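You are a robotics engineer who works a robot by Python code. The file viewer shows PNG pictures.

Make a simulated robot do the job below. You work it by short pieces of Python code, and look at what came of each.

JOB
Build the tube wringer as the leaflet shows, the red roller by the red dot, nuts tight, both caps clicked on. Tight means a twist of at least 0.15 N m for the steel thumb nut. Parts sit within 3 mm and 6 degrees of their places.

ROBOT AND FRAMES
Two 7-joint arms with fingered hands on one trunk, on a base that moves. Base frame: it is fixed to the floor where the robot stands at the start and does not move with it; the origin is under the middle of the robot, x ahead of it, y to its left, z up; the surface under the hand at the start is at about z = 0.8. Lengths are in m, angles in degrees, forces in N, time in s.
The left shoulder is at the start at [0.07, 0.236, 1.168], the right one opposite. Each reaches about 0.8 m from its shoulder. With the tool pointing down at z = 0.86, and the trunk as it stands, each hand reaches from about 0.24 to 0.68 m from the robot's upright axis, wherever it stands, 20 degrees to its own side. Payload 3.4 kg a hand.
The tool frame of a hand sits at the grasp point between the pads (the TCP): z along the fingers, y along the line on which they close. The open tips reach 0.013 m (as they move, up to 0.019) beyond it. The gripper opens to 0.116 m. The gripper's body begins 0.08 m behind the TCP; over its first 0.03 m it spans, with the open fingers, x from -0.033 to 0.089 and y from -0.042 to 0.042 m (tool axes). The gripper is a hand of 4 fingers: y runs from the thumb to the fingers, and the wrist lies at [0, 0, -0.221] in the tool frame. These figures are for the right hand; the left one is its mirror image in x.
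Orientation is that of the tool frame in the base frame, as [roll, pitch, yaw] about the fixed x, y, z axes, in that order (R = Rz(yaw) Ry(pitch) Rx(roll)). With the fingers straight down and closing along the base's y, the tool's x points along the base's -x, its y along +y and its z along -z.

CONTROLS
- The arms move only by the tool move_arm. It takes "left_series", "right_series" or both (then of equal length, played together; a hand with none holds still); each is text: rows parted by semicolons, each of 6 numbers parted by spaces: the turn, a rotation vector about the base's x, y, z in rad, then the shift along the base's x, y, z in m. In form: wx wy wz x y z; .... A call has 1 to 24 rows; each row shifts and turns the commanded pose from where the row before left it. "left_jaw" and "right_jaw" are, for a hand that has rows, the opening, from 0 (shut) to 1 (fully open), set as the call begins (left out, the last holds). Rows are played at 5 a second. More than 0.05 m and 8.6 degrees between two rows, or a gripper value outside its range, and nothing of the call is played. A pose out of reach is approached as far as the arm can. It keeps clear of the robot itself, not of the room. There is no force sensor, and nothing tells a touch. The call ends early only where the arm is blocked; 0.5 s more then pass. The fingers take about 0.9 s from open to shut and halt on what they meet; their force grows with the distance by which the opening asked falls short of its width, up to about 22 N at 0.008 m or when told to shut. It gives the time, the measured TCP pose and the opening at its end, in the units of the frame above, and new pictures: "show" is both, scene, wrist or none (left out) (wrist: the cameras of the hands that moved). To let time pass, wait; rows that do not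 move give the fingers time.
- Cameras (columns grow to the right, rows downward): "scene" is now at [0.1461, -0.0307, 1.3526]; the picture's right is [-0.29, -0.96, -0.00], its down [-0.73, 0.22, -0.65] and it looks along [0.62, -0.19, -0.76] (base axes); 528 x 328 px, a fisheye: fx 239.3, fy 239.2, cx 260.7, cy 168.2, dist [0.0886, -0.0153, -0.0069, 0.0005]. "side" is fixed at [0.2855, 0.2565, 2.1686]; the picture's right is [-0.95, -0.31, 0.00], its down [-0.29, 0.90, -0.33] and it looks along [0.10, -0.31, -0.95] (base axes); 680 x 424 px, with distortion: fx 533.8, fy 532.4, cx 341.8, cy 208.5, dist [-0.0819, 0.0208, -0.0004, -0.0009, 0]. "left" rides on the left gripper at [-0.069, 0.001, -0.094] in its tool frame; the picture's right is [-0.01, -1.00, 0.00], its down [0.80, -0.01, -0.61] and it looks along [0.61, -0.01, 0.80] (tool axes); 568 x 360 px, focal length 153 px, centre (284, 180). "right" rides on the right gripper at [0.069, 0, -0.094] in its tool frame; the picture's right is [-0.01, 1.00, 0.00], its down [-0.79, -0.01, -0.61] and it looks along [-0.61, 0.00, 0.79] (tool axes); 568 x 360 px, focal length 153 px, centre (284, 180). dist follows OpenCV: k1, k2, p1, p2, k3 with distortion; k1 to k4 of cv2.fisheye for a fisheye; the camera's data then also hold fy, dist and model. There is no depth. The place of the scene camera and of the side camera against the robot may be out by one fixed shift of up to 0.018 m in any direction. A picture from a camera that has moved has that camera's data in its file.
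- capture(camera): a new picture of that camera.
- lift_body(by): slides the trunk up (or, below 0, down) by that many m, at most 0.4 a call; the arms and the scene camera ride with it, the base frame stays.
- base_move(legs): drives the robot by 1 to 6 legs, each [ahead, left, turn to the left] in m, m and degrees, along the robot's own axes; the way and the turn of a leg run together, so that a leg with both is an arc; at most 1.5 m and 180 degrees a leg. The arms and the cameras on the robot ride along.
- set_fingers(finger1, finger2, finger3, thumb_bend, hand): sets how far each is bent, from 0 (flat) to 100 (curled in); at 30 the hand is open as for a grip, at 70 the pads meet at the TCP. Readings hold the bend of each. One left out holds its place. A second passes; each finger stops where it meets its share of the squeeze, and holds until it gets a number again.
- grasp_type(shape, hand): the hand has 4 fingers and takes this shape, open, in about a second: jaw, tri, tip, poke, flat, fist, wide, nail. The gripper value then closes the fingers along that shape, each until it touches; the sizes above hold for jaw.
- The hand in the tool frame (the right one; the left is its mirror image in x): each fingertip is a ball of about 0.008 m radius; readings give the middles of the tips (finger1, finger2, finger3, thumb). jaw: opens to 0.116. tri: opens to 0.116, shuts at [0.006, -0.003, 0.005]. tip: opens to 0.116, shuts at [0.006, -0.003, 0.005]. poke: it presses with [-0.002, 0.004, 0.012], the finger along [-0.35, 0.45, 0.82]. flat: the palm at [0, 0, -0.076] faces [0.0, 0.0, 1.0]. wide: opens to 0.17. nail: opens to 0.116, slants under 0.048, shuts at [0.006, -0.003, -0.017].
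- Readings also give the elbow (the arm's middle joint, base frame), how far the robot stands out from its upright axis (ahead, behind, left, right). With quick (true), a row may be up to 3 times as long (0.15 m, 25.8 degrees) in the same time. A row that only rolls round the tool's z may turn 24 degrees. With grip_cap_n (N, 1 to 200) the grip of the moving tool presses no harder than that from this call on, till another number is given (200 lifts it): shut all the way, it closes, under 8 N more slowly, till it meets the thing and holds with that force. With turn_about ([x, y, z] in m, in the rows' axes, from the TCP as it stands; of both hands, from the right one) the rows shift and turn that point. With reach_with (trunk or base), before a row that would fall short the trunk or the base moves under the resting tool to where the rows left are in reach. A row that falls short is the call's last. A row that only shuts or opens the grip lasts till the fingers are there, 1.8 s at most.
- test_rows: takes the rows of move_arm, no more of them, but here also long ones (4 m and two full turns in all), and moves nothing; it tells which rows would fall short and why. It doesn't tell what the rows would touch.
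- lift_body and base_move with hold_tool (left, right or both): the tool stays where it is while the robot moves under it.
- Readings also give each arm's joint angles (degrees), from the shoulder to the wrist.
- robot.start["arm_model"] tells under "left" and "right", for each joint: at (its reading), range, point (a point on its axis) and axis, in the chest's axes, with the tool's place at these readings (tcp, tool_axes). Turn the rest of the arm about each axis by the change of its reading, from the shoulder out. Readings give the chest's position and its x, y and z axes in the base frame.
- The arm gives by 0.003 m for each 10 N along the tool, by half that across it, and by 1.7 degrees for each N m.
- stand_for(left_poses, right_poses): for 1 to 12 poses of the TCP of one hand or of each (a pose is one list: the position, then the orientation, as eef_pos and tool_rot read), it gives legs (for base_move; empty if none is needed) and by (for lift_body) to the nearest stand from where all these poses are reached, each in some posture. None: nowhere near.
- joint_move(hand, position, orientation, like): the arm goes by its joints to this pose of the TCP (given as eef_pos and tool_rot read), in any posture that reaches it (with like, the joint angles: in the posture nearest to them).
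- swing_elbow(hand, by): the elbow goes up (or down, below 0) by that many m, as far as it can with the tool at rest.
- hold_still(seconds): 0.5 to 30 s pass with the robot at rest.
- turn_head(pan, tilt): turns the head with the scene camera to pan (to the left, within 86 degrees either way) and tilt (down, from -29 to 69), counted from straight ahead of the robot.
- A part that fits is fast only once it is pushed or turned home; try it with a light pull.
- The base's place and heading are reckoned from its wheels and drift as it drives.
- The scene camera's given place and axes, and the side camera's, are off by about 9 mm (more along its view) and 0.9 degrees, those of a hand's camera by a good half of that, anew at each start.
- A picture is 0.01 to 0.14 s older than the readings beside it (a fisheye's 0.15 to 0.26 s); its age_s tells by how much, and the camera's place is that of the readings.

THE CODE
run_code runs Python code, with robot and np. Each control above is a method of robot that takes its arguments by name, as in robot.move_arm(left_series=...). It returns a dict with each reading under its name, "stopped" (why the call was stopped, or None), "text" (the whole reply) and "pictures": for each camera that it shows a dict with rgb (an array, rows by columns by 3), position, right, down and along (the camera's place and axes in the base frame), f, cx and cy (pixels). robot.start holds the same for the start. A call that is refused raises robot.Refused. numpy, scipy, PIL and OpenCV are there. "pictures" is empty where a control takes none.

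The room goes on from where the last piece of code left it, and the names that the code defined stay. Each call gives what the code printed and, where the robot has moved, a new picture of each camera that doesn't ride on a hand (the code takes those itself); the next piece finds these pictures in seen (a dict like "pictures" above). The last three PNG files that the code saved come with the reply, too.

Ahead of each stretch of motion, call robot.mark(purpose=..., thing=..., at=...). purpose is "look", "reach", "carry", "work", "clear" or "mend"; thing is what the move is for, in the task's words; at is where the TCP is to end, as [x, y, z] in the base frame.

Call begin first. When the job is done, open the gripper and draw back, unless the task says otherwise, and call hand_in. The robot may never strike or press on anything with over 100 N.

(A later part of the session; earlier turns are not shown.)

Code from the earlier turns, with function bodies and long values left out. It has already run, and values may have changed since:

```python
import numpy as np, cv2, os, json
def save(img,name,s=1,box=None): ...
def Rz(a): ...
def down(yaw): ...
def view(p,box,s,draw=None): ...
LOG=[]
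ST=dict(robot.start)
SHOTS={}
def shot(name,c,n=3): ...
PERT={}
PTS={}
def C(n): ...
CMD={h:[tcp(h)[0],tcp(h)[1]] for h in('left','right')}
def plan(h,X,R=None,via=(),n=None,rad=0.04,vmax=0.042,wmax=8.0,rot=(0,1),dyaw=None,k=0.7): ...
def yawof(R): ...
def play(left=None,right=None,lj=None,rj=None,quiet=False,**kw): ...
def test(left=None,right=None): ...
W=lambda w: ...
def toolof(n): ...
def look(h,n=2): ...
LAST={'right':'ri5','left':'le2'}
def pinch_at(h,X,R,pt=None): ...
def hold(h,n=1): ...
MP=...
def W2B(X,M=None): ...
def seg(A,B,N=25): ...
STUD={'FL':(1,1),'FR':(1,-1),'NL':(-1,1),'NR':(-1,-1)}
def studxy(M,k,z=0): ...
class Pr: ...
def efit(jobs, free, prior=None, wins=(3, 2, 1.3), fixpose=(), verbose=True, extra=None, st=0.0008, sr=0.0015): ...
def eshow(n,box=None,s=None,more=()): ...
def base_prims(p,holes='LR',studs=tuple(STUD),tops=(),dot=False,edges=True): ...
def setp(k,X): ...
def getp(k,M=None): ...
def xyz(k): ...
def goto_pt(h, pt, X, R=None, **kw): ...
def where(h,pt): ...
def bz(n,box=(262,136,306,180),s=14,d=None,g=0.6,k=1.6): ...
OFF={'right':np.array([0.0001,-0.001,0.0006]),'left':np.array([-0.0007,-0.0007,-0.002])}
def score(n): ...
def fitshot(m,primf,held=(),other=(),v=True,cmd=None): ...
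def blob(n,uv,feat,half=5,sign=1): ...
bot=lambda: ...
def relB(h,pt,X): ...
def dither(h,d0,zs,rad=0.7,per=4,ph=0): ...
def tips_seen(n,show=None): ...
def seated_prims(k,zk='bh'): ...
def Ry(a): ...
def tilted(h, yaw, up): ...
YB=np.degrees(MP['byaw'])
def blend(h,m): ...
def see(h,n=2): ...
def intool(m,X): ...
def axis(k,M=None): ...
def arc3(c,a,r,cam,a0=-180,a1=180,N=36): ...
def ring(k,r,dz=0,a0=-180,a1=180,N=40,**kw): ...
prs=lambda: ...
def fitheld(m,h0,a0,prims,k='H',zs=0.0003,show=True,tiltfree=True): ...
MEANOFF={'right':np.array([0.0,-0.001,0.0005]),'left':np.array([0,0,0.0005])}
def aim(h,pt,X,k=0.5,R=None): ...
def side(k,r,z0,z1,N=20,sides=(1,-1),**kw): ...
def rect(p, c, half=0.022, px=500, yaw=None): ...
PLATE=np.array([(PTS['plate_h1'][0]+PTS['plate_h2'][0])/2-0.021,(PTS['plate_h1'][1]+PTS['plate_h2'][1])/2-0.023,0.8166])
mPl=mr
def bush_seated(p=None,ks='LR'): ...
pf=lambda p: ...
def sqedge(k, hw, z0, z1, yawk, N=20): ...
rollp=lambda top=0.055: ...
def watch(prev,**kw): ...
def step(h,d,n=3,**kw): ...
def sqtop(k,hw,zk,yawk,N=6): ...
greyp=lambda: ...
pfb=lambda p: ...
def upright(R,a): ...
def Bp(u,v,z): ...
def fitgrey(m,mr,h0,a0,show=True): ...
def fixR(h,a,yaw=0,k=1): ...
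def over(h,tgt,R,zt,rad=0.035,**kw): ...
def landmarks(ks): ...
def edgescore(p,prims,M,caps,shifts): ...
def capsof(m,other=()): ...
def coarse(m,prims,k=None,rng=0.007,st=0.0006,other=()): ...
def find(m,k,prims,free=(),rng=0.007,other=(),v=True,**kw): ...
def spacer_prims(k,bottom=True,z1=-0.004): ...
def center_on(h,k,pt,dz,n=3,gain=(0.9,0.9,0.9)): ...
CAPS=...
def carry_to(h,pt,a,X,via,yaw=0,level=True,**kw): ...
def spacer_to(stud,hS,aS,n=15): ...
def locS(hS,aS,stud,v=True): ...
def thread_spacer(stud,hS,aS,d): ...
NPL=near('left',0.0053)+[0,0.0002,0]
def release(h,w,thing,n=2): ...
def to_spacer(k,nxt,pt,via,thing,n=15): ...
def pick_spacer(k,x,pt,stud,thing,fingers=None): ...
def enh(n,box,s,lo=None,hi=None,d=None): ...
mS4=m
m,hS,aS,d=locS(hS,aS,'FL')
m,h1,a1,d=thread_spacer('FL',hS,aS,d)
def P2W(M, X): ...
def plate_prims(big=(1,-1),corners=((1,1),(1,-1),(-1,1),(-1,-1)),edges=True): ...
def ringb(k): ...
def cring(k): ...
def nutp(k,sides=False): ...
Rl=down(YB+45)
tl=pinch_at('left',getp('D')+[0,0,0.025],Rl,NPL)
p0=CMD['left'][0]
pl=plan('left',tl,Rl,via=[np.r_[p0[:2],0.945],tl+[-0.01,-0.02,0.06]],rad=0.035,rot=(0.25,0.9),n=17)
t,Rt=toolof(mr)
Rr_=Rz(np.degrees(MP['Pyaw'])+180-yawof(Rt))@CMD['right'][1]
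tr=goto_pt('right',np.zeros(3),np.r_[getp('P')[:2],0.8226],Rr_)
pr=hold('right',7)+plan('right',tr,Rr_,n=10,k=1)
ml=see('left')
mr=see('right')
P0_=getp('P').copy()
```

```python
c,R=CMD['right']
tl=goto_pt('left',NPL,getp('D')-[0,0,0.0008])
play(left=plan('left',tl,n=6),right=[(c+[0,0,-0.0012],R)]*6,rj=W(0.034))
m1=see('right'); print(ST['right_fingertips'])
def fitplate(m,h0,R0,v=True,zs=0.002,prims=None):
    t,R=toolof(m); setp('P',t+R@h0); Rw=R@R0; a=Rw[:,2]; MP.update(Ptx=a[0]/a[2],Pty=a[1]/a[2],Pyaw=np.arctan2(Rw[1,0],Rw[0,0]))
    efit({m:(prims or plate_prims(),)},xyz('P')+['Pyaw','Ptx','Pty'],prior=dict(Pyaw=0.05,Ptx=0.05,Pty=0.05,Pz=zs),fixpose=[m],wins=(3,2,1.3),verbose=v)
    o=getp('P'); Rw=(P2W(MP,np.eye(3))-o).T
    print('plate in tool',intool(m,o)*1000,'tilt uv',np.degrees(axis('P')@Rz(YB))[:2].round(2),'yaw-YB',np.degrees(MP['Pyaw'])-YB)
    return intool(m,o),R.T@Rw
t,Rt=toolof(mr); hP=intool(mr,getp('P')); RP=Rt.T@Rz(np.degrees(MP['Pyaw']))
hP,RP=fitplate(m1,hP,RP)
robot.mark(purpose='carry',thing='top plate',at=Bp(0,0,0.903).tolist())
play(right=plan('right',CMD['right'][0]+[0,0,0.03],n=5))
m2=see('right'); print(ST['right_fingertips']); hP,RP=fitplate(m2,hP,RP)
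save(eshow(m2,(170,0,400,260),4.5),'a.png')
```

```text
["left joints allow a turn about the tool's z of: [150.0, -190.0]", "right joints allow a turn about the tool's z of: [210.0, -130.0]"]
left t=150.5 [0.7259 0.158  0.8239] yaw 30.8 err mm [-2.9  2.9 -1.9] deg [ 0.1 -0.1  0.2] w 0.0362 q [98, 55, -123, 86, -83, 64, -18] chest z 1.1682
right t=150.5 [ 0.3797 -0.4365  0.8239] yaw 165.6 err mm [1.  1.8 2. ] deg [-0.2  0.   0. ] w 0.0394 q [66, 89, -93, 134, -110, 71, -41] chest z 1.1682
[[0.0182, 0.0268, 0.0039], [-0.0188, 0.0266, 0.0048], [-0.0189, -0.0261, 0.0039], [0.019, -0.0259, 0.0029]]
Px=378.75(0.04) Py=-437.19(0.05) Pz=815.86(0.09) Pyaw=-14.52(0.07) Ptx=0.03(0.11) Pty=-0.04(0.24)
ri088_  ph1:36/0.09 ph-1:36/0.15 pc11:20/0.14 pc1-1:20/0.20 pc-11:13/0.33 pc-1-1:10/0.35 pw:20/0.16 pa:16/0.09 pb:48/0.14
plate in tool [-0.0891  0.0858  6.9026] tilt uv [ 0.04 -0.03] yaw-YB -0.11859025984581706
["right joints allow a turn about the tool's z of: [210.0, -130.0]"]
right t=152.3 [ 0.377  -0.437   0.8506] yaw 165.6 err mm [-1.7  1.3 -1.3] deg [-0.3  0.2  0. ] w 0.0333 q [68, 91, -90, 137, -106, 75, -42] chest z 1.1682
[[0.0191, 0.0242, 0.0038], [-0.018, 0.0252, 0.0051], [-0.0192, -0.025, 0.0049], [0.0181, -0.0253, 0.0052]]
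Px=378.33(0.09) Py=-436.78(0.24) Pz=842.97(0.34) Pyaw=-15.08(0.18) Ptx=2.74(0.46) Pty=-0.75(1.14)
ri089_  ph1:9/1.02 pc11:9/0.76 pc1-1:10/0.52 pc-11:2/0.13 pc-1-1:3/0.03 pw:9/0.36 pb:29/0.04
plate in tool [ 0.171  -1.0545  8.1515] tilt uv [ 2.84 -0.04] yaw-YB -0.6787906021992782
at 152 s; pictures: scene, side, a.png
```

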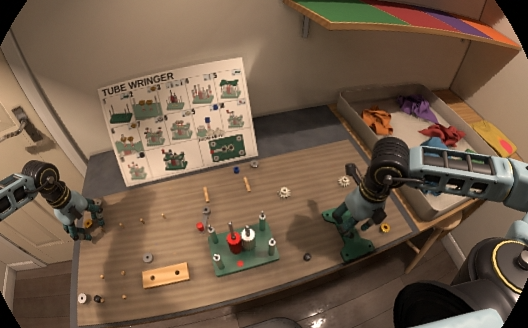

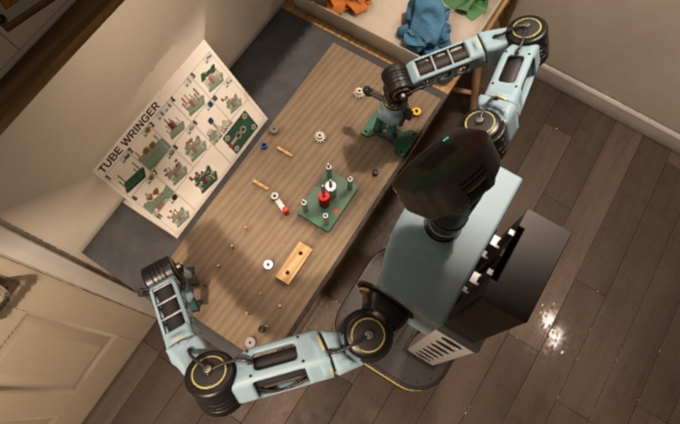

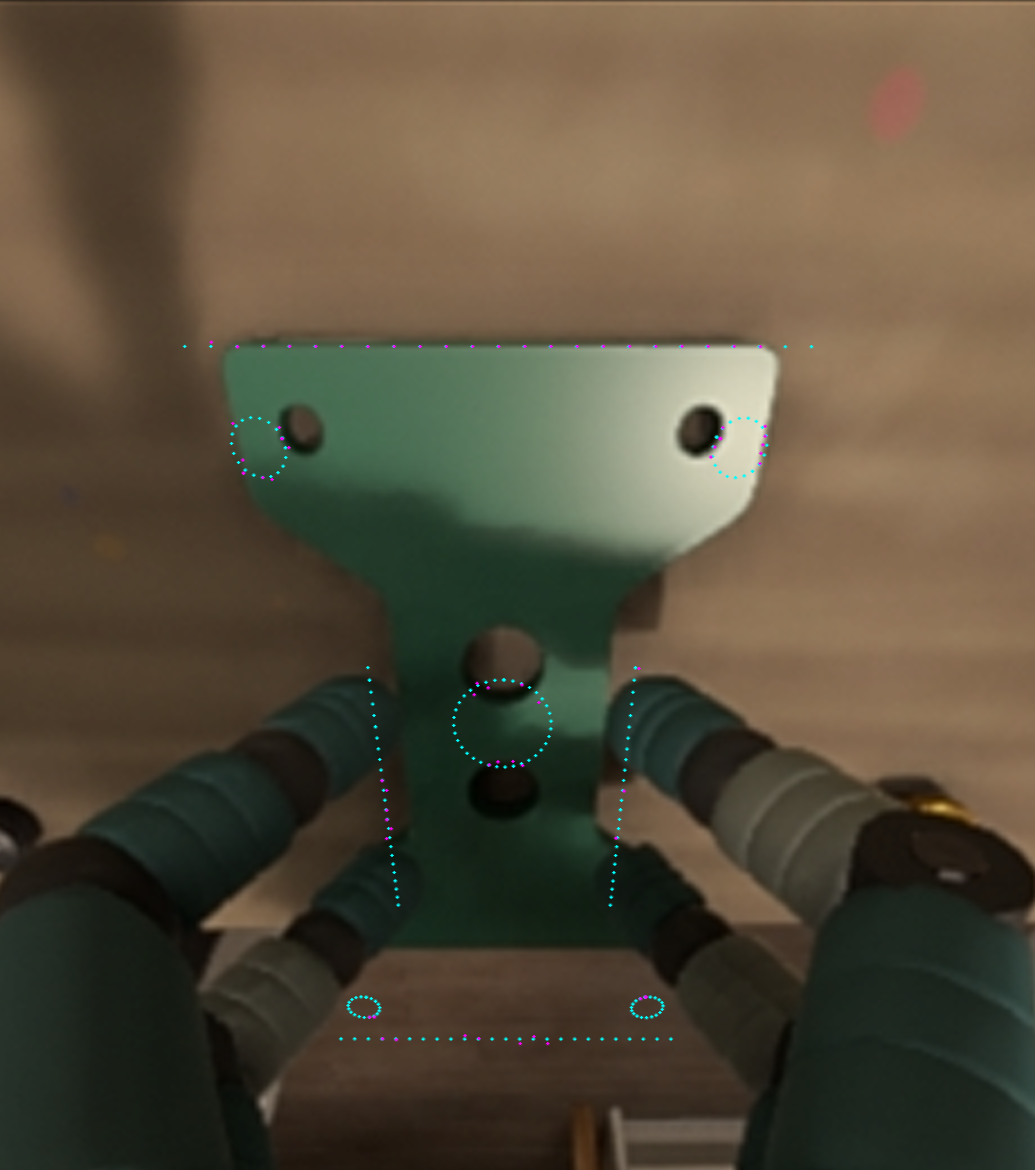

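```python
import inspect
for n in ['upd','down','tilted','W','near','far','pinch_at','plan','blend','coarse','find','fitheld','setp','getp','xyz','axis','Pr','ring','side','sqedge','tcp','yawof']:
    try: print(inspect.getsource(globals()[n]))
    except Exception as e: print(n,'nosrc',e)
m=see('right'); save(C(m)['rgb'],'a.png',2)
m2=see('left'); save(C(m2)['rgb'],'b.png',2)
shot('sc152','scene'); save(C('sc152')['rgb'],'c.png',2)
print(m,m2,P0_)
```

```text
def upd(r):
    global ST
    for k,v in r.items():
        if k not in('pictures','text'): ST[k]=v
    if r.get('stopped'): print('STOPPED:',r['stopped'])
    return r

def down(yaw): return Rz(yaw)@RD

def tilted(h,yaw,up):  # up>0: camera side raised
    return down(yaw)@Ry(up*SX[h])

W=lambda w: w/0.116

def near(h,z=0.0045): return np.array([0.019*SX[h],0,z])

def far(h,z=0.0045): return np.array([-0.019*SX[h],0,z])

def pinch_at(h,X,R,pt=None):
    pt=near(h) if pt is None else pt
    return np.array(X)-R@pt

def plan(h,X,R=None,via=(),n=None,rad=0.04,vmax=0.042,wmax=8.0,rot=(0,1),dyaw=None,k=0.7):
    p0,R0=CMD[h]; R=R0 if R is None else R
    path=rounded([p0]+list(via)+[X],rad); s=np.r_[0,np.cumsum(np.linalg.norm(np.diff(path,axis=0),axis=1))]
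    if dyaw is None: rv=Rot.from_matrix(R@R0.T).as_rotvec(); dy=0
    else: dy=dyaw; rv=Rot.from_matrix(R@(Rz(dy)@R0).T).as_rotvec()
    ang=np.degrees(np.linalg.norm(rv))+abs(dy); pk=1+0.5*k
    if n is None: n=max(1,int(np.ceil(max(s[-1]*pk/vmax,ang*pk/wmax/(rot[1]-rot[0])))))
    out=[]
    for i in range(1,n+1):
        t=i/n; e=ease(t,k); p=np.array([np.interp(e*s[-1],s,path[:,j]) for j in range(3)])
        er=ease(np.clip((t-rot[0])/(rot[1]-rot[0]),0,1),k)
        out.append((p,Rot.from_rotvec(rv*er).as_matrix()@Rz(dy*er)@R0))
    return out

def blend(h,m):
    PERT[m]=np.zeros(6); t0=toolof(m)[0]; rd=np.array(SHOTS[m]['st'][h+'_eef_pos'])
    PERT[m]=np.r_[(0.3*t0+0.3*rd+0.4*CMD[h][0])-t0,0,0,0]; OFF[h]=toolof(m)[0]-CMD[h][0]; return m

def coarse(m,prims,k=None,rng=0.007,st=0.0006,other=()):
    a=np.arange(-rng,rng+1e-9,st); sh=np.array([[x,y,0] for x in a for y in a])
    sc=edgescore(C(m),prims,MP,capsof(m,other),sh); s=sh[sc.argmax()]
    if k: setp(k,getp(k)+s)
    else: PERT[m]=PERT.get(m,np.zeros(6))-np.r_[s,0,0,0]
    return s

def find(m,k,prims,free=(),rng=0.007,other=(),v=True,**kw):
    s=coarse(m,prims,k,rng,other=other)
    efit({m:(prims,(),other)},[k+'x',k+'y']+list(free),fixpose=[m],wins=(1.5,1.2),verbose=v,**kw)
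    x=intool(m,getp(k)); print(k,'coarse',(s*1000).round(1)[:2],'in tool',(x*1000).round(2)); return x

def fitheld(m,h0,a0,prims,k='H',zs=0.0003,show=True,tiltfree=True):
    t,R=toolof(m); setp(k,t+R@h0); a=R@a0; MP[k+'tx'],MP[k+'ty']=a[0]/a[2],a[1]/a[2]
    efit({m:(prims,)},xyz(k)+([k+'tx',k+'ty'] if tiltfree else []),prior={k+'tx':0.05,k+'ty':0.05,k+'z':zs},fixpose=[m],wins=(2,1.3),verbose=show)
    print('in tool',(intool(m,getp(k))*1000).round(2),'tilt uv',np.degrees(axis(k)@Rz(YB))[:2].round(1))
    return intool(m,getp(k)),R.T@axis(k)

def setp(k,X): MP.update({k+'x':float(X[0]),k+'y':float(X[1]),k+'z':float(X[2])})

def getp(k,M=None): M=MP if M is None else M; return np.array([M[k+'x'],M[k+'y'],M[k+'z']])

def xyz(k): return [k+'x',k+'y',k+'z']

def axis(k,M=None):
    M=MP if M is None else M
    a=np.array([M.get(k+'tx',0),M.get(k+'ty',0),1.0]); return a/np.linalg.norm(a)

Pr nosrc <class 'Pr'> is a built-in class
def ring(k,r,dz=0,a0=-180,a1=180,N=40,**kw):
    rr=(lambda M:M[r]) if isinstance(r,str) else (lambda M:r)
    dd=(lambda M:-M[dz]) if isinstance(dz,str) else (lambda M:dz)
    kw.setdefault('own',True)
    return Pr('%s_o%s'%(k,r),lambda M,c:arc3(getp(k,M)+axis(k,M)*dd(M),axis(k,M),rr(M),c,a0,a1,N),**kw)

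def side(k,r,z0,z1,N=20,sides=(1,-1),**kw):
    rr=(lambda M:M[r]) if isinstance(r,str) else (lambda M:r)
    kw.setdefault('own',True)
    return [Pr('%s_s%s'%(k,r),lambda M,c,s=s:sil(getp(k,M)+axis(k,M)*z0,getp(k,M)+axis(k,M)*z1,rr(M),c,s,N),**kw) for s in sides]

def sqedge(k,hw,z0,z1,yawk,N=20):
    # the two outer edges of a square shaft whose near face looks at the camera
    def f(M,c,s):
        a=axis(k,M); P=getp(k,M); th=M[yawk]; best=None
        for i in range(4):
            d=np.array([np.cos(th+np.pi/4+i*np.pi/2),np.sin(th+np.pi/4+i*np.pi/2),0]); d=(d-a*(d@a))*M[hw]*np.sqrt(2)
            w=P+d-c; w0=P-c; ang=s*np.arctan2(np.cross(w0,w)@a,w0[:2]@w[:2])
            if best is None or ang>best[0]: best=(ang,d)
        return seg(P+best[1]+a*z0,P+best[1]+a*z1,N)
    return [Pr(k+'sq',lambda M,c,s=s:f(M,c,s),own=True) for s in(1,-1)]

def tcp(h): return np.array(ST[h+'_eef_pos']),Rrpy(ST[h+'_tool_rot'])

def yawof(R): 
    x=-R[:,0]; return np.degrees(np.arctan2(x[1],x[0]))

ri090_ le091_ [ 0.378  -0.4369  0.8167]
at 152 s; pictures: a.png, b.png, c.png
```

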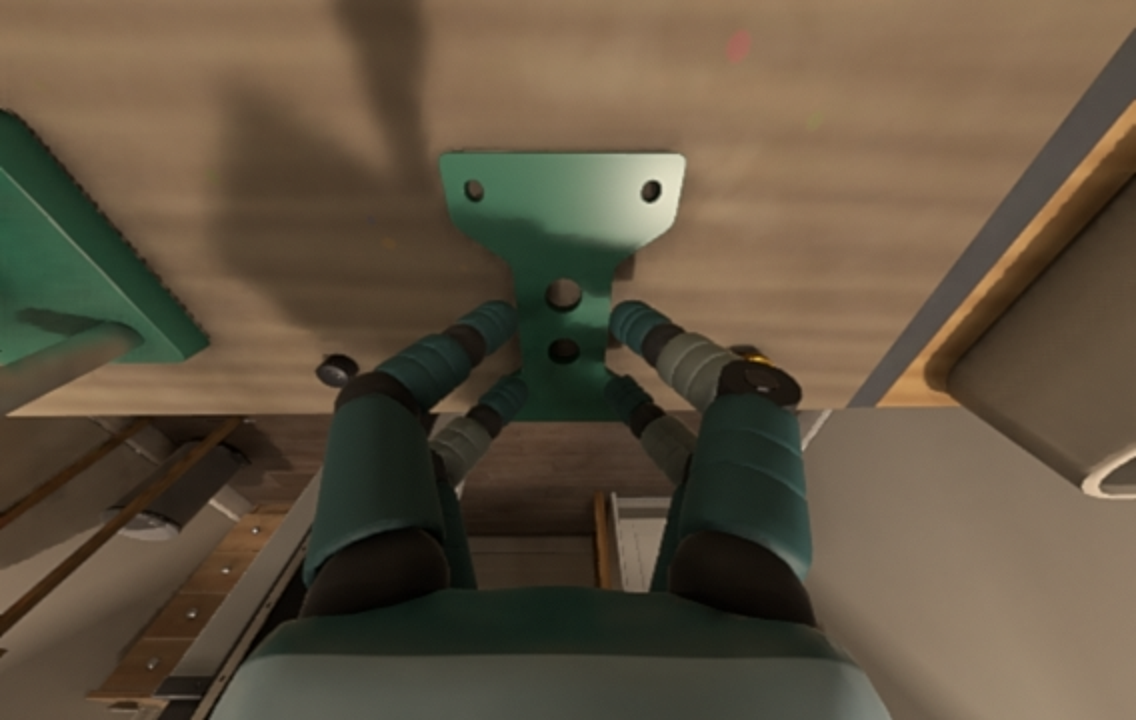

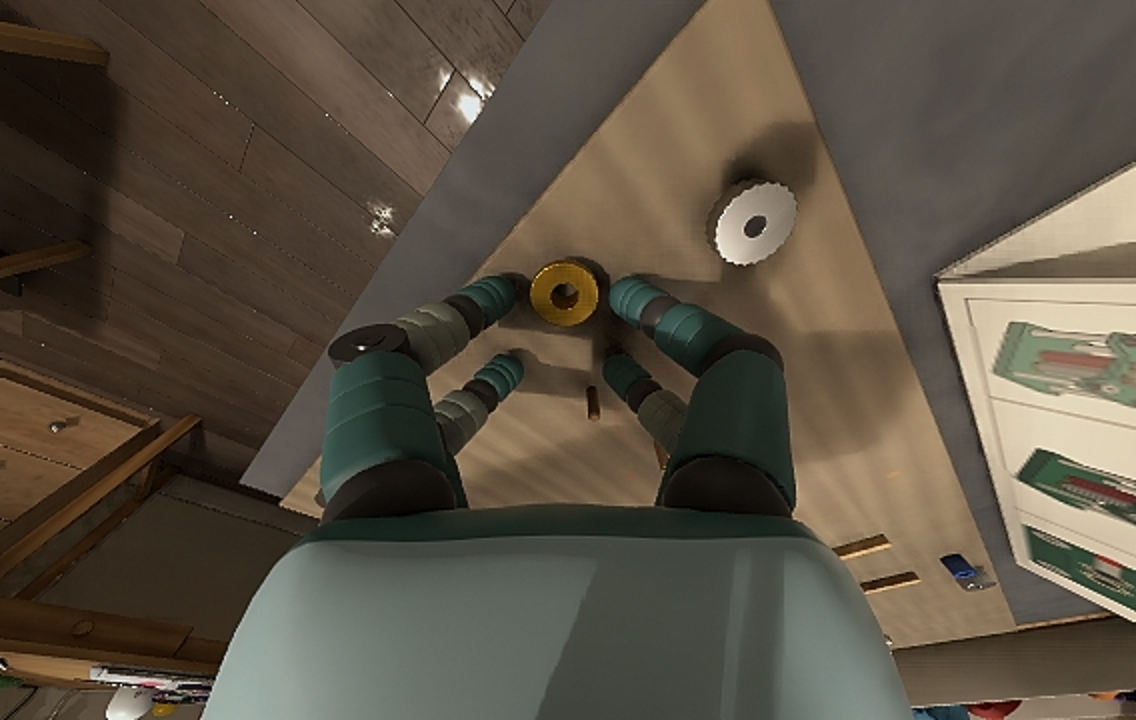

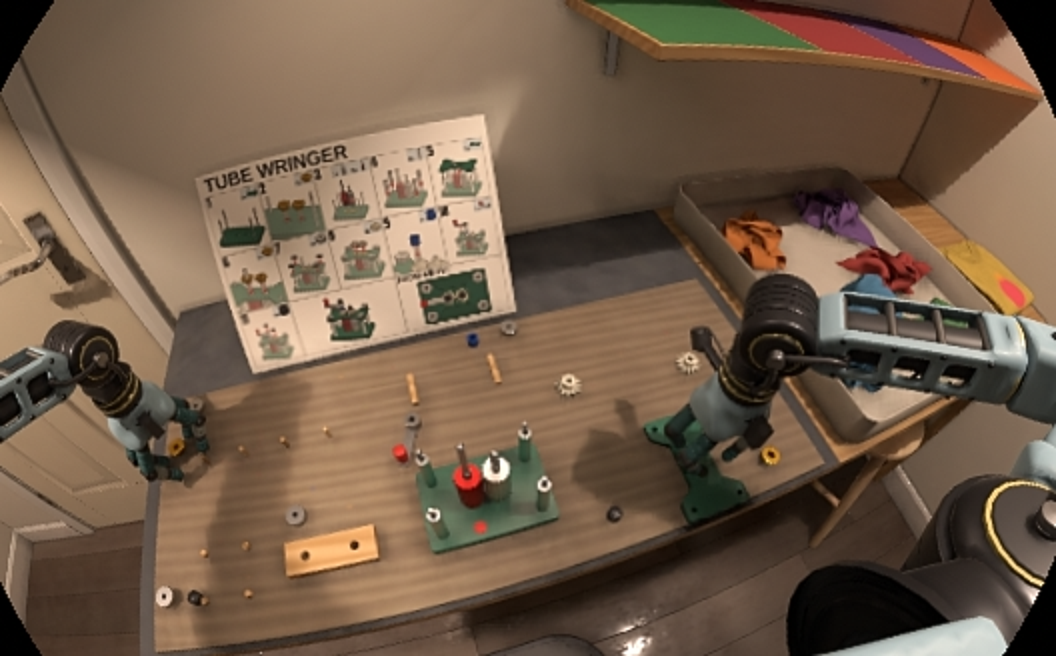

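```python
for n in list(SHOTS)[-12:]:
    s=SHOTS[n]['st']; h=SHOTS[n]['cam']
    if h in('left','right'): print(n,s['time'],s[h+'_eef_pos'],s[h+'_gripper_width'],s[h+'_fingertips'],s[h+'_bend'], toolof(n)[0].round(4))
for a,t in LOG[-6:]:
    print({k:(v if len(str(v))<200 else str(v)[-120:]) for k,v in a.items()}); print([l for l in t.split('\n') if l.startswith(('time','right_eef','right_grip','right_fing'))])
rs=[n for n in list(SHOTS)[-12:] if SHOTS[n]['cam']=='right']
ims=[view(C(n),(214,110,354,230),4.5) for n in rs[-4:]]
save(np.vstack([np.hstack(ims[:2]),np.hstack(ims[2:])]),'a.png'); print(rs[-4:])
```

```text
le081_ 135.4 [0.7056, 0.141, 0.9066] 0.0265 [[-0.0187, 0.0213, 0.0042], [0.0182, 0.0131, 0.0077], [0.0191, -0.0126, 0.0075], [-0.0199, -0.0212, 0.0043]] [61.0, 66.0, 66.0, 61.0] [0.7062 0.1416 0.9073]
le082_ 139.7 [0.5267, -0.1254, 0.974] 0.0265 [[-0.0187, 0.0213, 0.0042], [0.0182, 0.0131, 0.0077], [0.0191, -0.0126, 0.0075], [-0.0199, -0.0212, 0.0043]] [61.0, 66.0, 66.0, 61.0] [ 0.5269 -0.126   0.9749]
le083_ 141.1 [0.5255, -0.1237, 0.9598] 0.0265 [[-0.0187, 0.0213, 0.0042], [0.0182, 0.0131, 0.0077], [0.0191, -0.0126, 0.0075], [-0.0199, -0.0212, 0.0043]] [61.0, 66.0, 66.0, 61.0] [ 0.5266 -0.1249  0.9598]
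le084_ 143.1 [0.5261, -0.1245, 0.8886] 0.0265 [[-0.0187, 0.0213, 0.0042], [0.0192, 0.0118, 0.0057], [0.0188, -0.0146, 0.0072], [-0.0199, -0.0212, 0.0043]] [61.0, 67.0, 65.0, 61.0] [ 0.5254 -0.1254  0.8895]
ri085_ 144.1 [0.379, -0.437, 0.8994] 0.0361 [[0.0188, 0.0262, 0.0054], [-0.0194, 0.0262, 0.0046], [-0.0193, -0.026, 0.005], [0.0185, -0.0258, 0.0045]] [57.0, 57.0, 58.0, 58.0] [ 0.3766 -0.4362  0.9011]
le086_ 148.8 [0.7281, 0.1578, 0.8502] 0.0362 [[-0.0195, 0.0258, 0.005], [0.0188, 0.026, 0.0054], [0.0186, -0.0262, 0.0044], [-0.0187, -0.0261, 0.0042]] [58.0, 58.0, 58.0, 57.0] [0.7283 0.1571 0.85  ]
ri087_ 148.8 [0.38, -0.4363, 0.8235] 0.0573 [[0.0188, 0.0365, 0.0047], [-0.0197, 0.0368, 0.005], [-0.0185, -0.0363, 0.0053], [0.0184, -0.0368, 0.0049]] [50.0, 50.0, 50.0, 50.0] [ 0.3784 -0.4366  0.8233]
ri088_ 150.5 [0.3797, -0.4365, 0.8239] 0.0394 [[0.0182, 0.0268, 0.0039], [-0.0188, 0.0266, 0.0048], [-0.0189, -0.0261, 0.0039], [0.019, -0.0259, 0.0029]] [57.0, 57.0, 57.0, 56.0] [ 0.3789 -0.4371  0.8228]
ri089_ 152.3 [0.377, -0.437, 0.8506] 0.0333 [[0.0191, 0.0242, 0.0038], [-0.018, 0.0252, 0.0051], [-0.0192, -0.025, 0.0049], [0.0181, -0.0253, 0.0052]] [59.0, 59.0, 59.0, 59.0] [ 0.3779 -0.4377  0.8511]
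ri090_ 152.3 [0.377, -0.437, 0.8506] 0.0333 [[0.0191, 0.0242, 0.0038], [-0.018, 0.0252, 0.0051], [-0.0192, -0.025, 0.0049], [0.0181, -0.0253, 0.0052]] [59.0, 59.0, 59.0, 59.0] [ 0.3779 -0.4377  0.8511]
le091_ 152.3 [0.7261, 0.1583, 0.8235] 0.0362 [[-0.0195, 0.0258, 0.005], [0.0188, 0.026, 0.0054], [0.0186, -0.0262, 0.0044], [-0.0187, -0.0261, 0.0042]] [58.0, 58.0, 58.0, 57.0] [0.7276 0.1567 0.8246]
{'left_series': '0.001860; 0.000000 0.000000 0.000000 0.000000 0.000000 -0.004000; 0.000000 0.000000 0.000000 0.000000 0.000000 -0.005000'}
['time: 141.1', 'right_eef_pos: [0.3791, -0.437, 0.8994]', 'right_gripper_width: 0.0361', 'right_fingertips: [[0.0188, 0.0262, 0.0054], [-0.0194, 0.0262, 0.0046], [-0.0193, -0.026, 0.005], [0.0185, -0.0258, 0.0045]]']
{'left_series': '011062; 0.000000 0.000000 0.000000 0.000011 -0.000056 -0.008353; 0.000000 0.000000 0.000000 0.000006 -0.000029 -0.004289'}
['time: 143.1', 'right_eef_pos: [0.3791, -0.4369, 0.8994]', 'right_gripper_width: 0.0361', 'right_fingertips: [[0.0188, 0.0262, 0.0054], [-0.0194, 0.0262, 0.0046], [-0.0193, -0.026, 0.005], [0.0185, -0.0258, 0.0045]]']
{'left_series': '0.000000 0.000000 0.000000 0.000000 0.000000 0.000000; 0.000000 0.000000 0.000000 0.000000 0.000000 0.000000', 'left_jaw': 0.22413793103448273}
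['time: 144.1', 'right_eef_pos: [0.379, -0.437, 0.8994]', 'right_gripper_width: 0.0361', 'right_fingertips: [[0.0188, 0.0262, 0.0054], [-0.0194, 0.0262, 0.0046], [-0.0193, -0.026, 0.005], [0.0185, -0.0258, 0.0045]]']
{'left_series': '.018539; 0.000107 0.000247 -0.007590 0.002494 0.004988 -0.014965; 0.000000 0.000000 0.000000 0.001640 0.003280 -0.009841', 'right_series': '8794; 0.000000 0.000000 -0.000041 0.000101 -0.000056 -0.005968; 0.000000 0.000000 -0.000015 0.000037 -0.000021 -0.002199', 'left_jaw': 0.31034482758620685, 'right_jaw': 0.5}
['time: 148.8', 'right_eef_pos: [0.38, -0.4363, 0.8235]', 'right_gripper_width: 0.0573', 'right_fingertips: [[0.0188, 0.0365, 0.0047], [-0.0197, 0.0368, 0.005], [-0.0185, -0.0363, 0.0053], [0.0184, -0.0368, 0.0049]]']
{'left_series': '005472; 0.000000 0.000000 0.000000 0.000081 -0.000249 -0.004498; 0.000000 0.000000 0.000000 0.000046 -0.000141 -0.002551', 'right_series': '0 0.000000; 0.000000 0.000000 0.000000 0.000000 0.000000 0.000000; 0.000000 0.000000 0.000000 0.000000 0.000000 0.000000', 'right_jaw': 0.2931034482758621}
['time: 150.5', 'right_eef_pos: [0.3797, -0.4365, 0.8239]', 'right_gripper_width: 0.0394', 'right_fingertips: [[0.0182, 0.0268, 0.0039], [-0.0188, 0.0266, 0.0048], [-0.0189, -0.0261, 0.0039], [0.019, -0.0259, 0.0029]]']
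{'right_series': '0 0.008016; 0.000000 0.000000 0.000000 0.000000 0.000000 0.007008; 0.000000 0.000000 0.000000 0.000000 0.000000 0.003984'}
['time: 152.3', 'right_eef_pos: [0.377, -0.437, 0.8506]', 'right_gripper_width: 0.0333', 'right_fingertips: [[0.0191, 0.0242, 0.0038], [-0.018, 0.0252, 0.0051], [-0.0192, -0.025, 0.0049], [0.0181, -0.0253, 0.0052]]']
['ri087_', 'ri088_', 'ri089_', 'ri090_']
at 152 s; pictures: a.png
```

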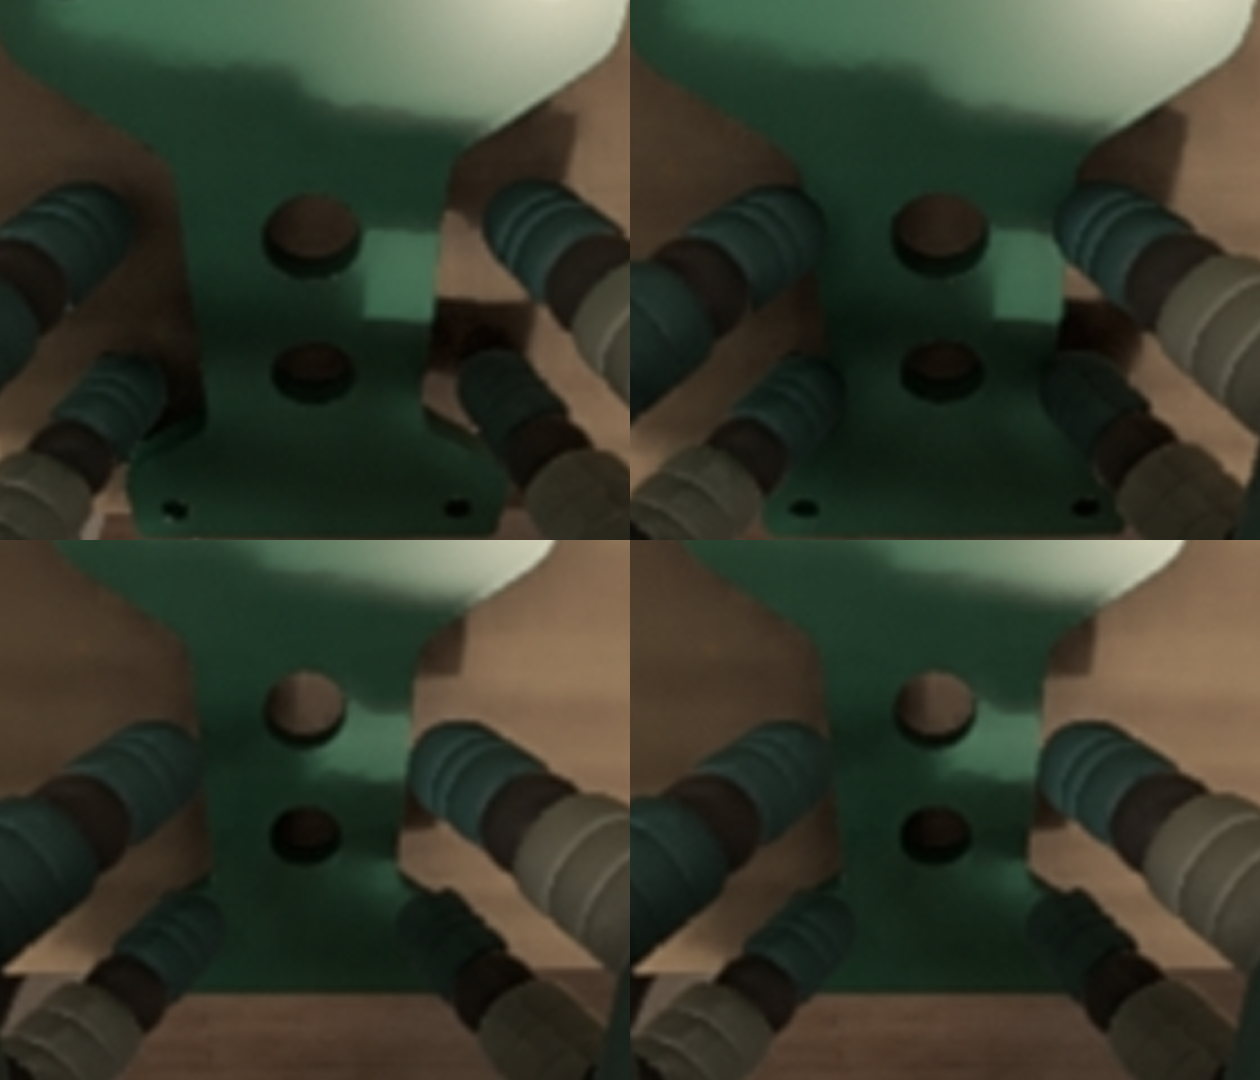

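```python
setp('P',P0_); MP.update(Ptx=0,Pty=0,Pyaw=np.radians(-14.45))
coarse(m,plate_prims(),'P',rng=0.005)
efit({m:(plate_prims(),)},xyz('P')+['Pyaw'],prior=dict(Pyaw=0.05,Pz=0.003),fixpose=[m])
print(intool(m,getp('P'))*1000)
save(eshow(m),'a.png')
P1_=getp('P')
# thickness check in the close picture
n='ri087_'; setp('P',P0_)
efit({n:(plate_prims(),)},xyz('P')+['Pyaw'],prior=dict(Pyaw=0.05,Pz=0.003),fixpose=[n]); print(intool(n,getp('P'))*1000)
c=C(n)['position']
d=[(arc3(P2W(MP,[s*0.0155,0,-t]),axis('P'),MP['phr'],c),col) for s in(1,-1) for t,col in((0,(255,255,0)),(0.006,(255,0,0)),(0.008,(0,255,255)))]
save(bz(n,(264,146,304,206),16,d),'b.png')
setp('P',P1_)
x=find(m2,'D',cring('D'),free=['Dz'],prior={'Dz':0.002}); save(eshow(m2),'c.png')
```

```text
Px=377.06(0.05) Py=-436.11(0.06) Pz=816.75(0.12) Pyaw=-15.23(0.06)
ri090_  ph1:35/0.10 ph-1:36/0.13 pc11:20/0.09 pc1-1:20/0.05 pw:39/0.22 pa:16/0.11 pb:43/0.06
[-1.1284 -1.4633 34.3825]
Px=377.97(0.04) Py=-436.93(0.05) Pz=816.72(0.08) Pyaw=-14.47(0.05)
ri087_  ph1:33/0.14 ph-1:36/0.12 pc11:20/0.16 pc1-1:20/0.18 pc-11:20/0.52 pc-1-1:20/0.27 pw:49/0.16 pa:20/0.19 pb:49/0.11
[-0.2748  0.4438  6.5855]
Dx=745.36(0.17) Dy=165.92(0.11) Dz=820.86(0.42)
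le091_  D_ofr:40/0.11 D_ofb:40/0.41
D coarse [0.2 0.2] in tool [-19.95  -1.12   3.78]
at 152 s; pictures: a.png, b.png, c.png
```

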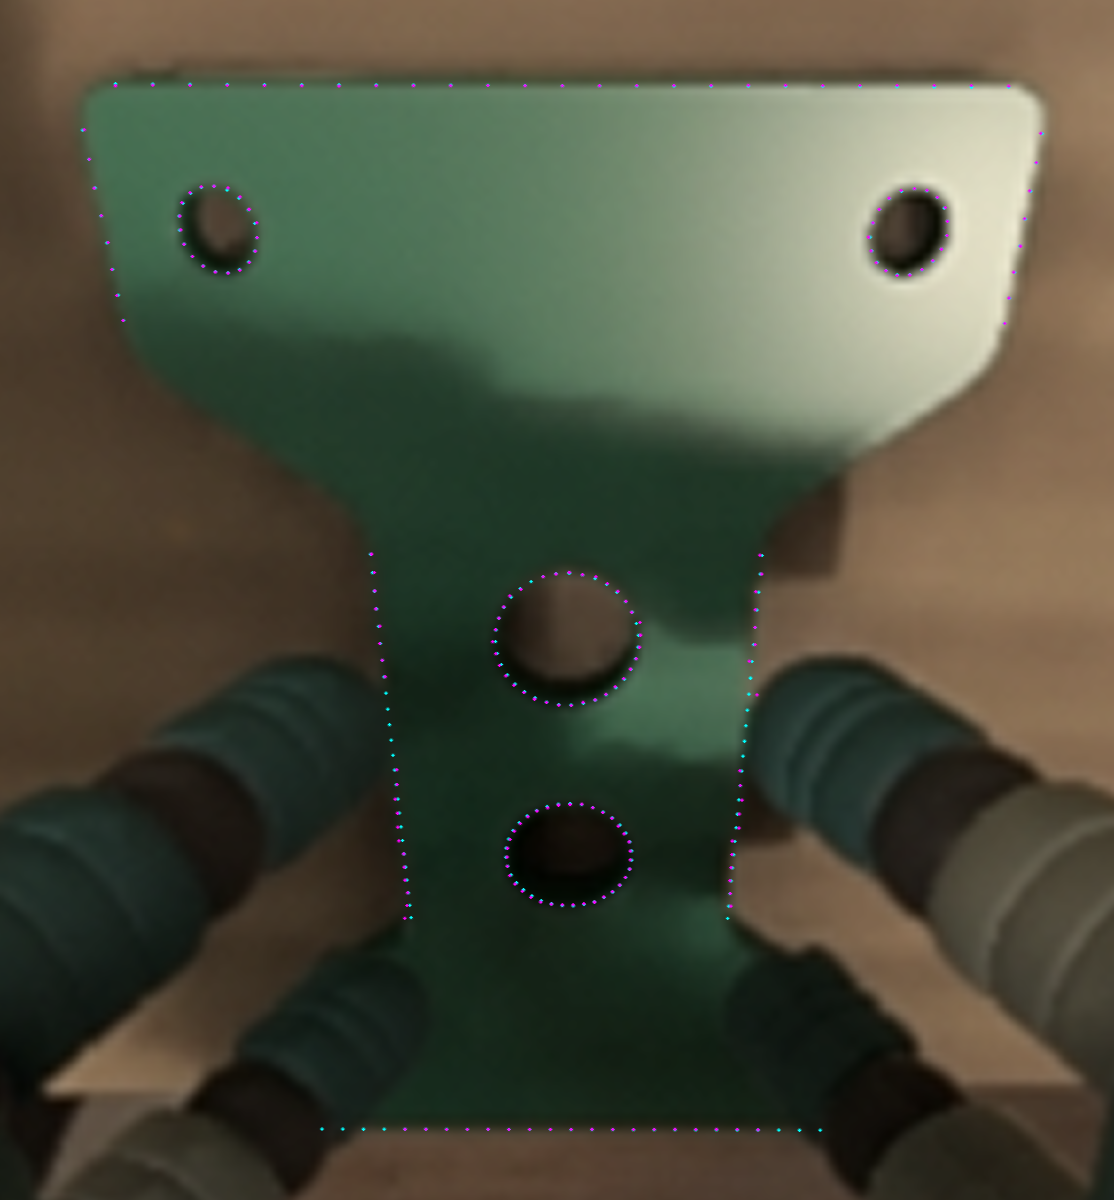

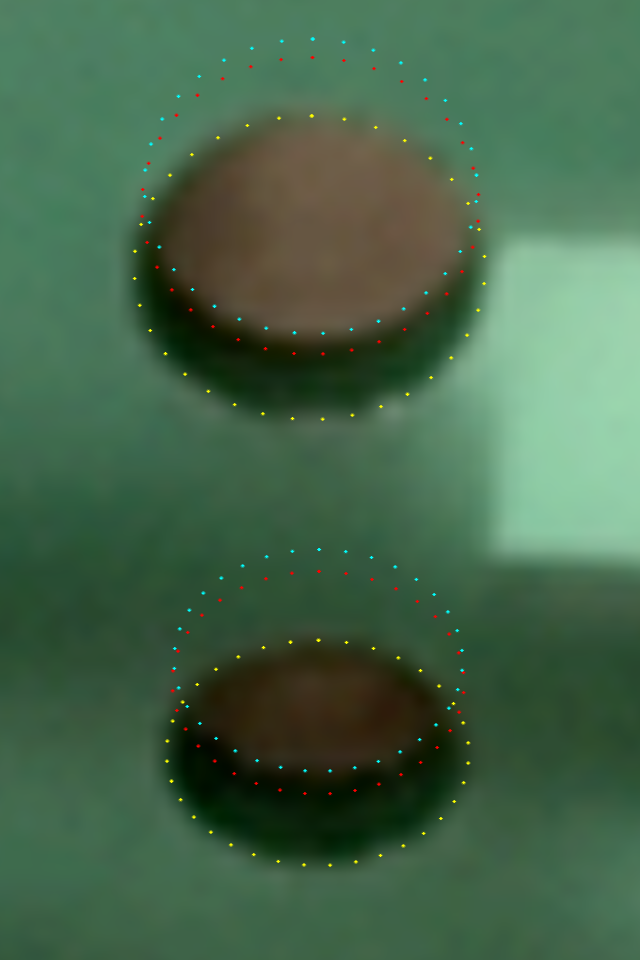

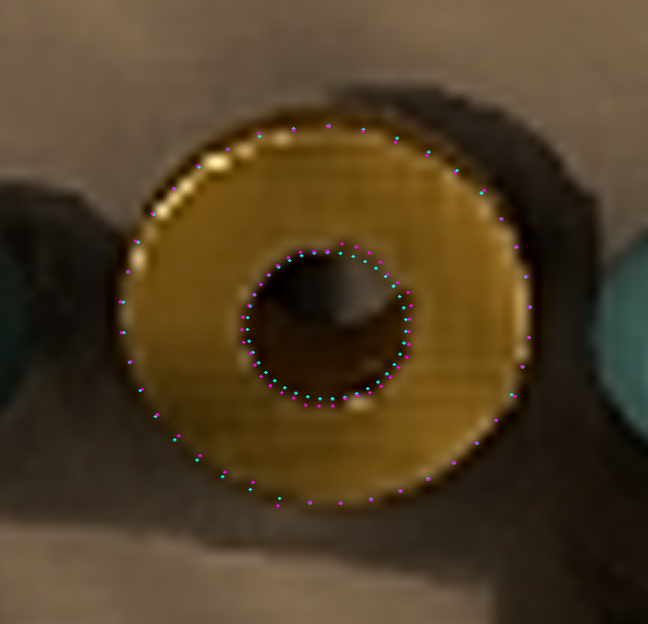

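```python
t,R=toolof(m); hp=intool(m,getp('P'))
d=R@np.array([hp[0],hp[1],0])
Rn=Rz(-0.8)@CMD['right'][1]
tg=np.r_[(CMD['right'][0]+d)[:2],0.8174]
robot.mark(purpose='mend',thing='top plate',at=tg.tolist())
pr=plan('right',tg,Rn,via=[np.r_[tg[:2],0.838]],n=8,rad=0.01,rot=(0,0.5))
dl=(getp('D')-where('left',NPL))*[0.9,0.9,0]; print(dl)
pl=plan('left',CMD['left'][0]+dl,n=4,k=0.3)
play(left=pl,right=pr,rj=W(0.052))
print(ST['right_fingertips'])
m=see('right'); m2=see('left')
efit({m:(plate_prims(),)},xyz('P')+['Pyaw'],prior=dict(Pyaw=0.05,Pz=0.005),fixpose=[m]); print(intool(m,getp('P'))*1000,np.degrees(MP['Pyaw']))
x=find(m2,'D',cring('D'),free=['Dz'],prior={'Dz':0.002})
save(view(C(m),(214,110,354,230),7),'a.png')
```

```text
[ 0.0013 -0.0006  0.    ]
["left joints allow a turn about the tool's z of: [150.0, -190.0]", "right joints allow a turn about the tool's z of: [210.0, -130.0]"]
left t=155.1 [0.7267 0.1564 0.8245] yaw 30.8 err mm [-3.5  1.9 -1.3] deg [-0.  -0.1  0.2] w 0.0362 q [97, 54, -122, 85, -83, 64, -18] chest z 1.1684
right t=155.1 [ 0.3791 -0.4348  0.8228] yaw 164.7 err mm [1.1 1.8 5.4] deg [ 0.1 -0.  -0.1] w 0.0506 q [65, 89, -92, 134, -110, 71, -40] chest z 1.1684
[[0.0191, 0.0336, 0.0048], [-0.0192, 0.0333, 0.0052], [-0.019, -0.0346, 0.0051], [0.0196, -0.0325, 0.005]]
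Px=377.70(0.04) Py=-436.42(0.05) Pz=814.03(0.08) Pyaw=-15.27(0.05)
ri092_  ph1:31/0.15 ph-1:35/0.12 pc11:20/0.15 pc1-1:20/0.13 pc-11:20/0.33 pc-1-1:20/0.33 pw:49/0.19 pa:19/0.13 pb:49/0.08
[-0.3163  1.3905  6.3221] -15.273242388421547
Dx=745.01(0.18) Dy=166.11(0.11) Dz=820.31(0.44)
le093_  D_ofr:40/0.16 D_ofb:40/0.44
D coarse [-0.4  0.2] in tool [-19.3    0.85   4.41]
at 155 s; pictures: scene, side, a.png
```

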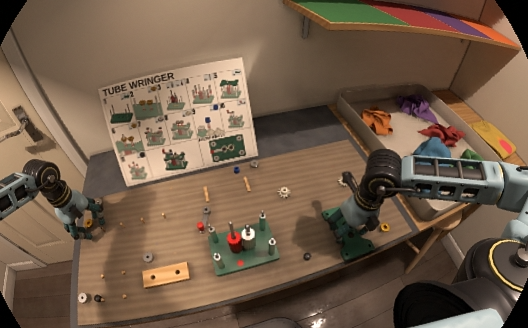

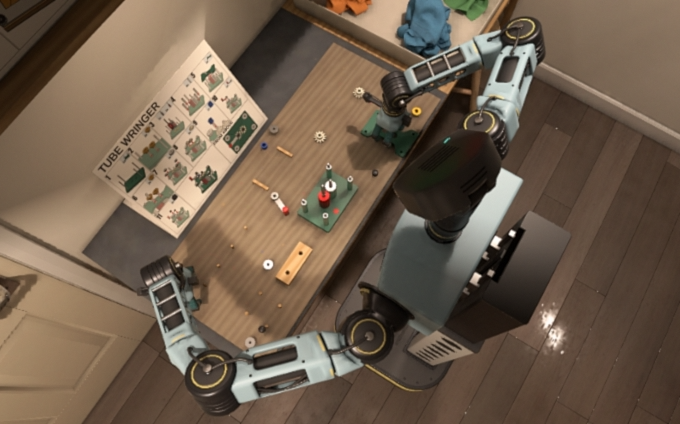

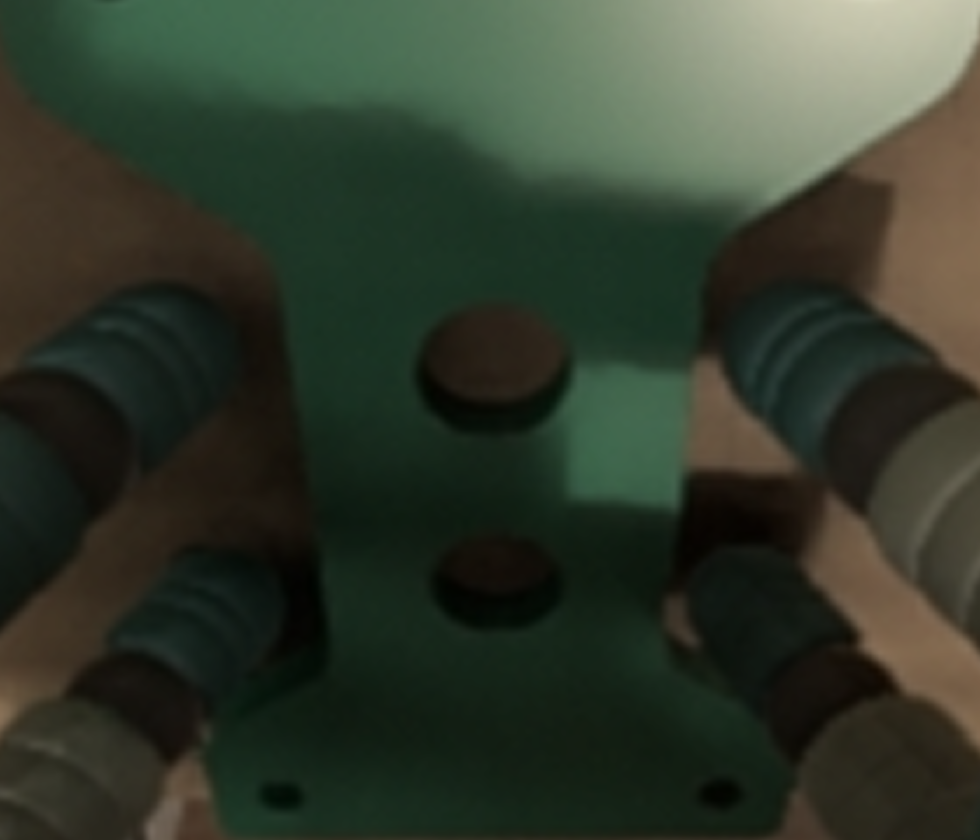

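```python
for i,(a,t) in enumerate(LOG):
    for h in('left','right'):
        if h+'_jaw' in a:
            L=t.split('\n'); g=lambda k:[l.split(': ',1)[1] for l in L if l.startswith(k)][0]
            print(i,h,g('time'),'cmd %.1f'%(a[h+'_jaw']*116),'w',g(h+'_gripper_width'),g(h+'_fingertips'),a.get('grip_cap_n'))
print(tips_seen(m).round(1)); print(tips_seen('ri088_').round(1))
save(bz(m,(214,120,354,215),9),'a.png')
```

```text
0 left 7.1 cmd 50.0 w 0.0494 [[-0.0186, 0.0312, 0.0052], [0.0185, 0.0323, 0.0049], [0.0197, -0.0332, 0.0049], [-0.0191, -0.0334, 0.0047]] None
0 right 7.1 cmd 35.0 w 0.0355 [[0.0184, 0.0246, 0.0045], [-0.019, 0.025, 0.0045], [-0.0192, -0.0254, 0.0038], [0.0188, -0.0255, 0.0044]] None
1 right 12.4 cmd 36.0 w 0.0413 [[0.0187, 0.0271, 0.0039], [-0.0192, 0.0275, 0.0045], [-0.0184, -0.0272, 0.0048], [0.0192, -0.0281, 0.0035]] None
3 right 15.8 cmd 19.0 w 0.0225 [[0.0184, 0.0213, 0.005], [-0.019, 0.0196, 0.0048], [-0.0192, -0.0184, 0.0042], [0.0191, -0.019, 0.0038]] None
12 right 27.9 cmd 36.0 w 0.0411 [[0.0187, 0.0311, 0.0049], [-0.0188, 0.0258, 0.0044], [-0.0186, -0.0251, 0.0043], [0.0191, -0.0292, 0.0044]] None
15 right 34.6 cmd 19.0 w 0.0178 [[0.0195, 0.0127, 0.002], [-0.019, 0.0187, 0.005], [-0.0191, -0.0187, 0.0045], [0.0192, -0.0144, 0.0043]] None
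20 right 44.3 cmd 36.0 w 0.0362 [[0.0188, 0.0262, 0.0054], [-0.0191, 0.0258, 0.004], [-0.019, -0.0252, 0.0041], [0.0185, -0.0258, 0.0045]] None
21 left 49.7 cmd 26.0 w 0.027 [[-0.0186, 0.0214, 0.0056], [0.0183, 0.0218, 0.0048], [0.0185, -0.0206, 0.004], [-0.0191, -0.0204, 0.0037]] None
22 left 51.7 cmd 0.0 w 0.0002 [[-0.019, 0.0062, 0.0049], [0.0187, 0.0037, 0.0037], [0.0185, -0.0066, 0.0055], [-0.0199, -0.004, 0.0029]] None
28 left 60.0 cmd 22.0 w 0.0266 [[-0.0189, 0.0214, 0.0039], [0.0191, 0.0217, 0.0054], [0.0192, -0.0206, 0.0042], [-0.0184, -0.0202, 0.0037]] None
30 left 65.6 cmd 0.0 w 0.001 [[-0.0185, 0.0106, 0.0046], [0.0193, 0.0041, 0.0038], [0.0183, -0.0074, 0.004], [-0.0181, -0.0082, 0.0043]] None
36 left 76.9 cmd 20.0 w 0.0197 [[-0.0186, 0.0177, 0.004], [0.0191, 0.0177, 0.0038], [0.0188, -0.0176, 0.0049], [-0.0177, -0.0179, 0.0054]] None
37 left 80.6 cmd 26.0 w 0.0243 [[-0.019, 0.0207, 0.0044], [0.0194, 0.0212, 0.0053], [0.0189, -0.0211, 0.0046], [-0.0178, -0.0204, 0.0046]] None
39 left 83.1 cmd 6.0 w 0.0093 [[-0.0194, 0.0123, 0.0043], [0.0192, 0.0064, 0.002], [0.019, -0.0061, 0.0023], [-0.0177, -0.0104, 0.0037]] None
44 left 92.9 cmd 26.0 w 0.0261 [[-0.0187, 0.0207, 0.0046], [0.0184, 0.0202, 0.0038], [0.0191, -0.0206, 0.0047], [-0.0187, -0.0203, 0.0053]] None
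47 left 99.4 cmd 6.0 w 0.0095 [[-0.019, 0.0139, 0.0043], [0.019, 0.0066, 0.0035], [0.0198, -0.0083, 0.003], [-0.0187, -0.0125, 0.0039]] None
52 left 110.2 cmd 26.0 w 0.0267 [[-0.0194, 0.0211, 0.0035], [0.0195, 0.0201, 0.0042], [0.0188, -0.0201, 0.0034], [-0.0199, -0.0212, 0.0043]] None
59 left 127.3 cmd 26.0 w 0.0235 [[-0.0192, 0.0205, 0.0054], [0.0193, 0.0208, 0.0059], [0.0193, -0.0179, 0.0055], [-0.0199, -0.0212, 0.0043]] None
66 left 144.1 cmd 26.0 w 0.0248 [[-0.0187, 0.0213, 0.0042], [0.0193, 0.0202, 0.0059], [0.0194, -0.0218, 0.006], [-0.0199, -0.0212, 0.0043]] None
67 left 148.8 cmd 36.0 w 0.0362 [[-0.0195, 0.0258, 0.005], [0.0188, 0.026, 0.0054], [0.0186, -0.0262, 0.0044], [-0.0187, -0.0261, 0.0042]] None
67 right 148.8 cmd 58.0 w 0.0573 [[0.0188, 0.0365, 0.0047], [-0.0197, 0.0368, 0.005], [-0.0185, -0.0363, 0.0053], [0.0184, -0.0368, 0.0049]] None
68 right 150.5 cmd 34.0 w 0.0394 [[0.0182, 0.0268, 0.0039], [-0.0188, 0.0266, 0.0048], [-0.0189, -0.0261, 0.0039], [0.019, -0.0259, 0.0029]] None
70 right 155.1 cmd 52.0 w 0.0506 [[0.0191, 0.0336, 0.0048], [-0.0192, 0.0333, 0.0052], [-0.019, -0.0346, 0.0051], [0.0196, -0.0325, 0.005]] None
[[ 18.6  33.    4.7]
 [-18.3  32.9   5.6]
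 [-18.7 -33.3   5.5]
 [ 19.  -33.1   4.6]]
[[ 18.5  26.3   4.7]
 [-18.9  26.6   4.9]
 [-20.7 -26.4   3.1]
 [ 18.5 -26.    4.5]]
at 155 s; pictures: a.png
```

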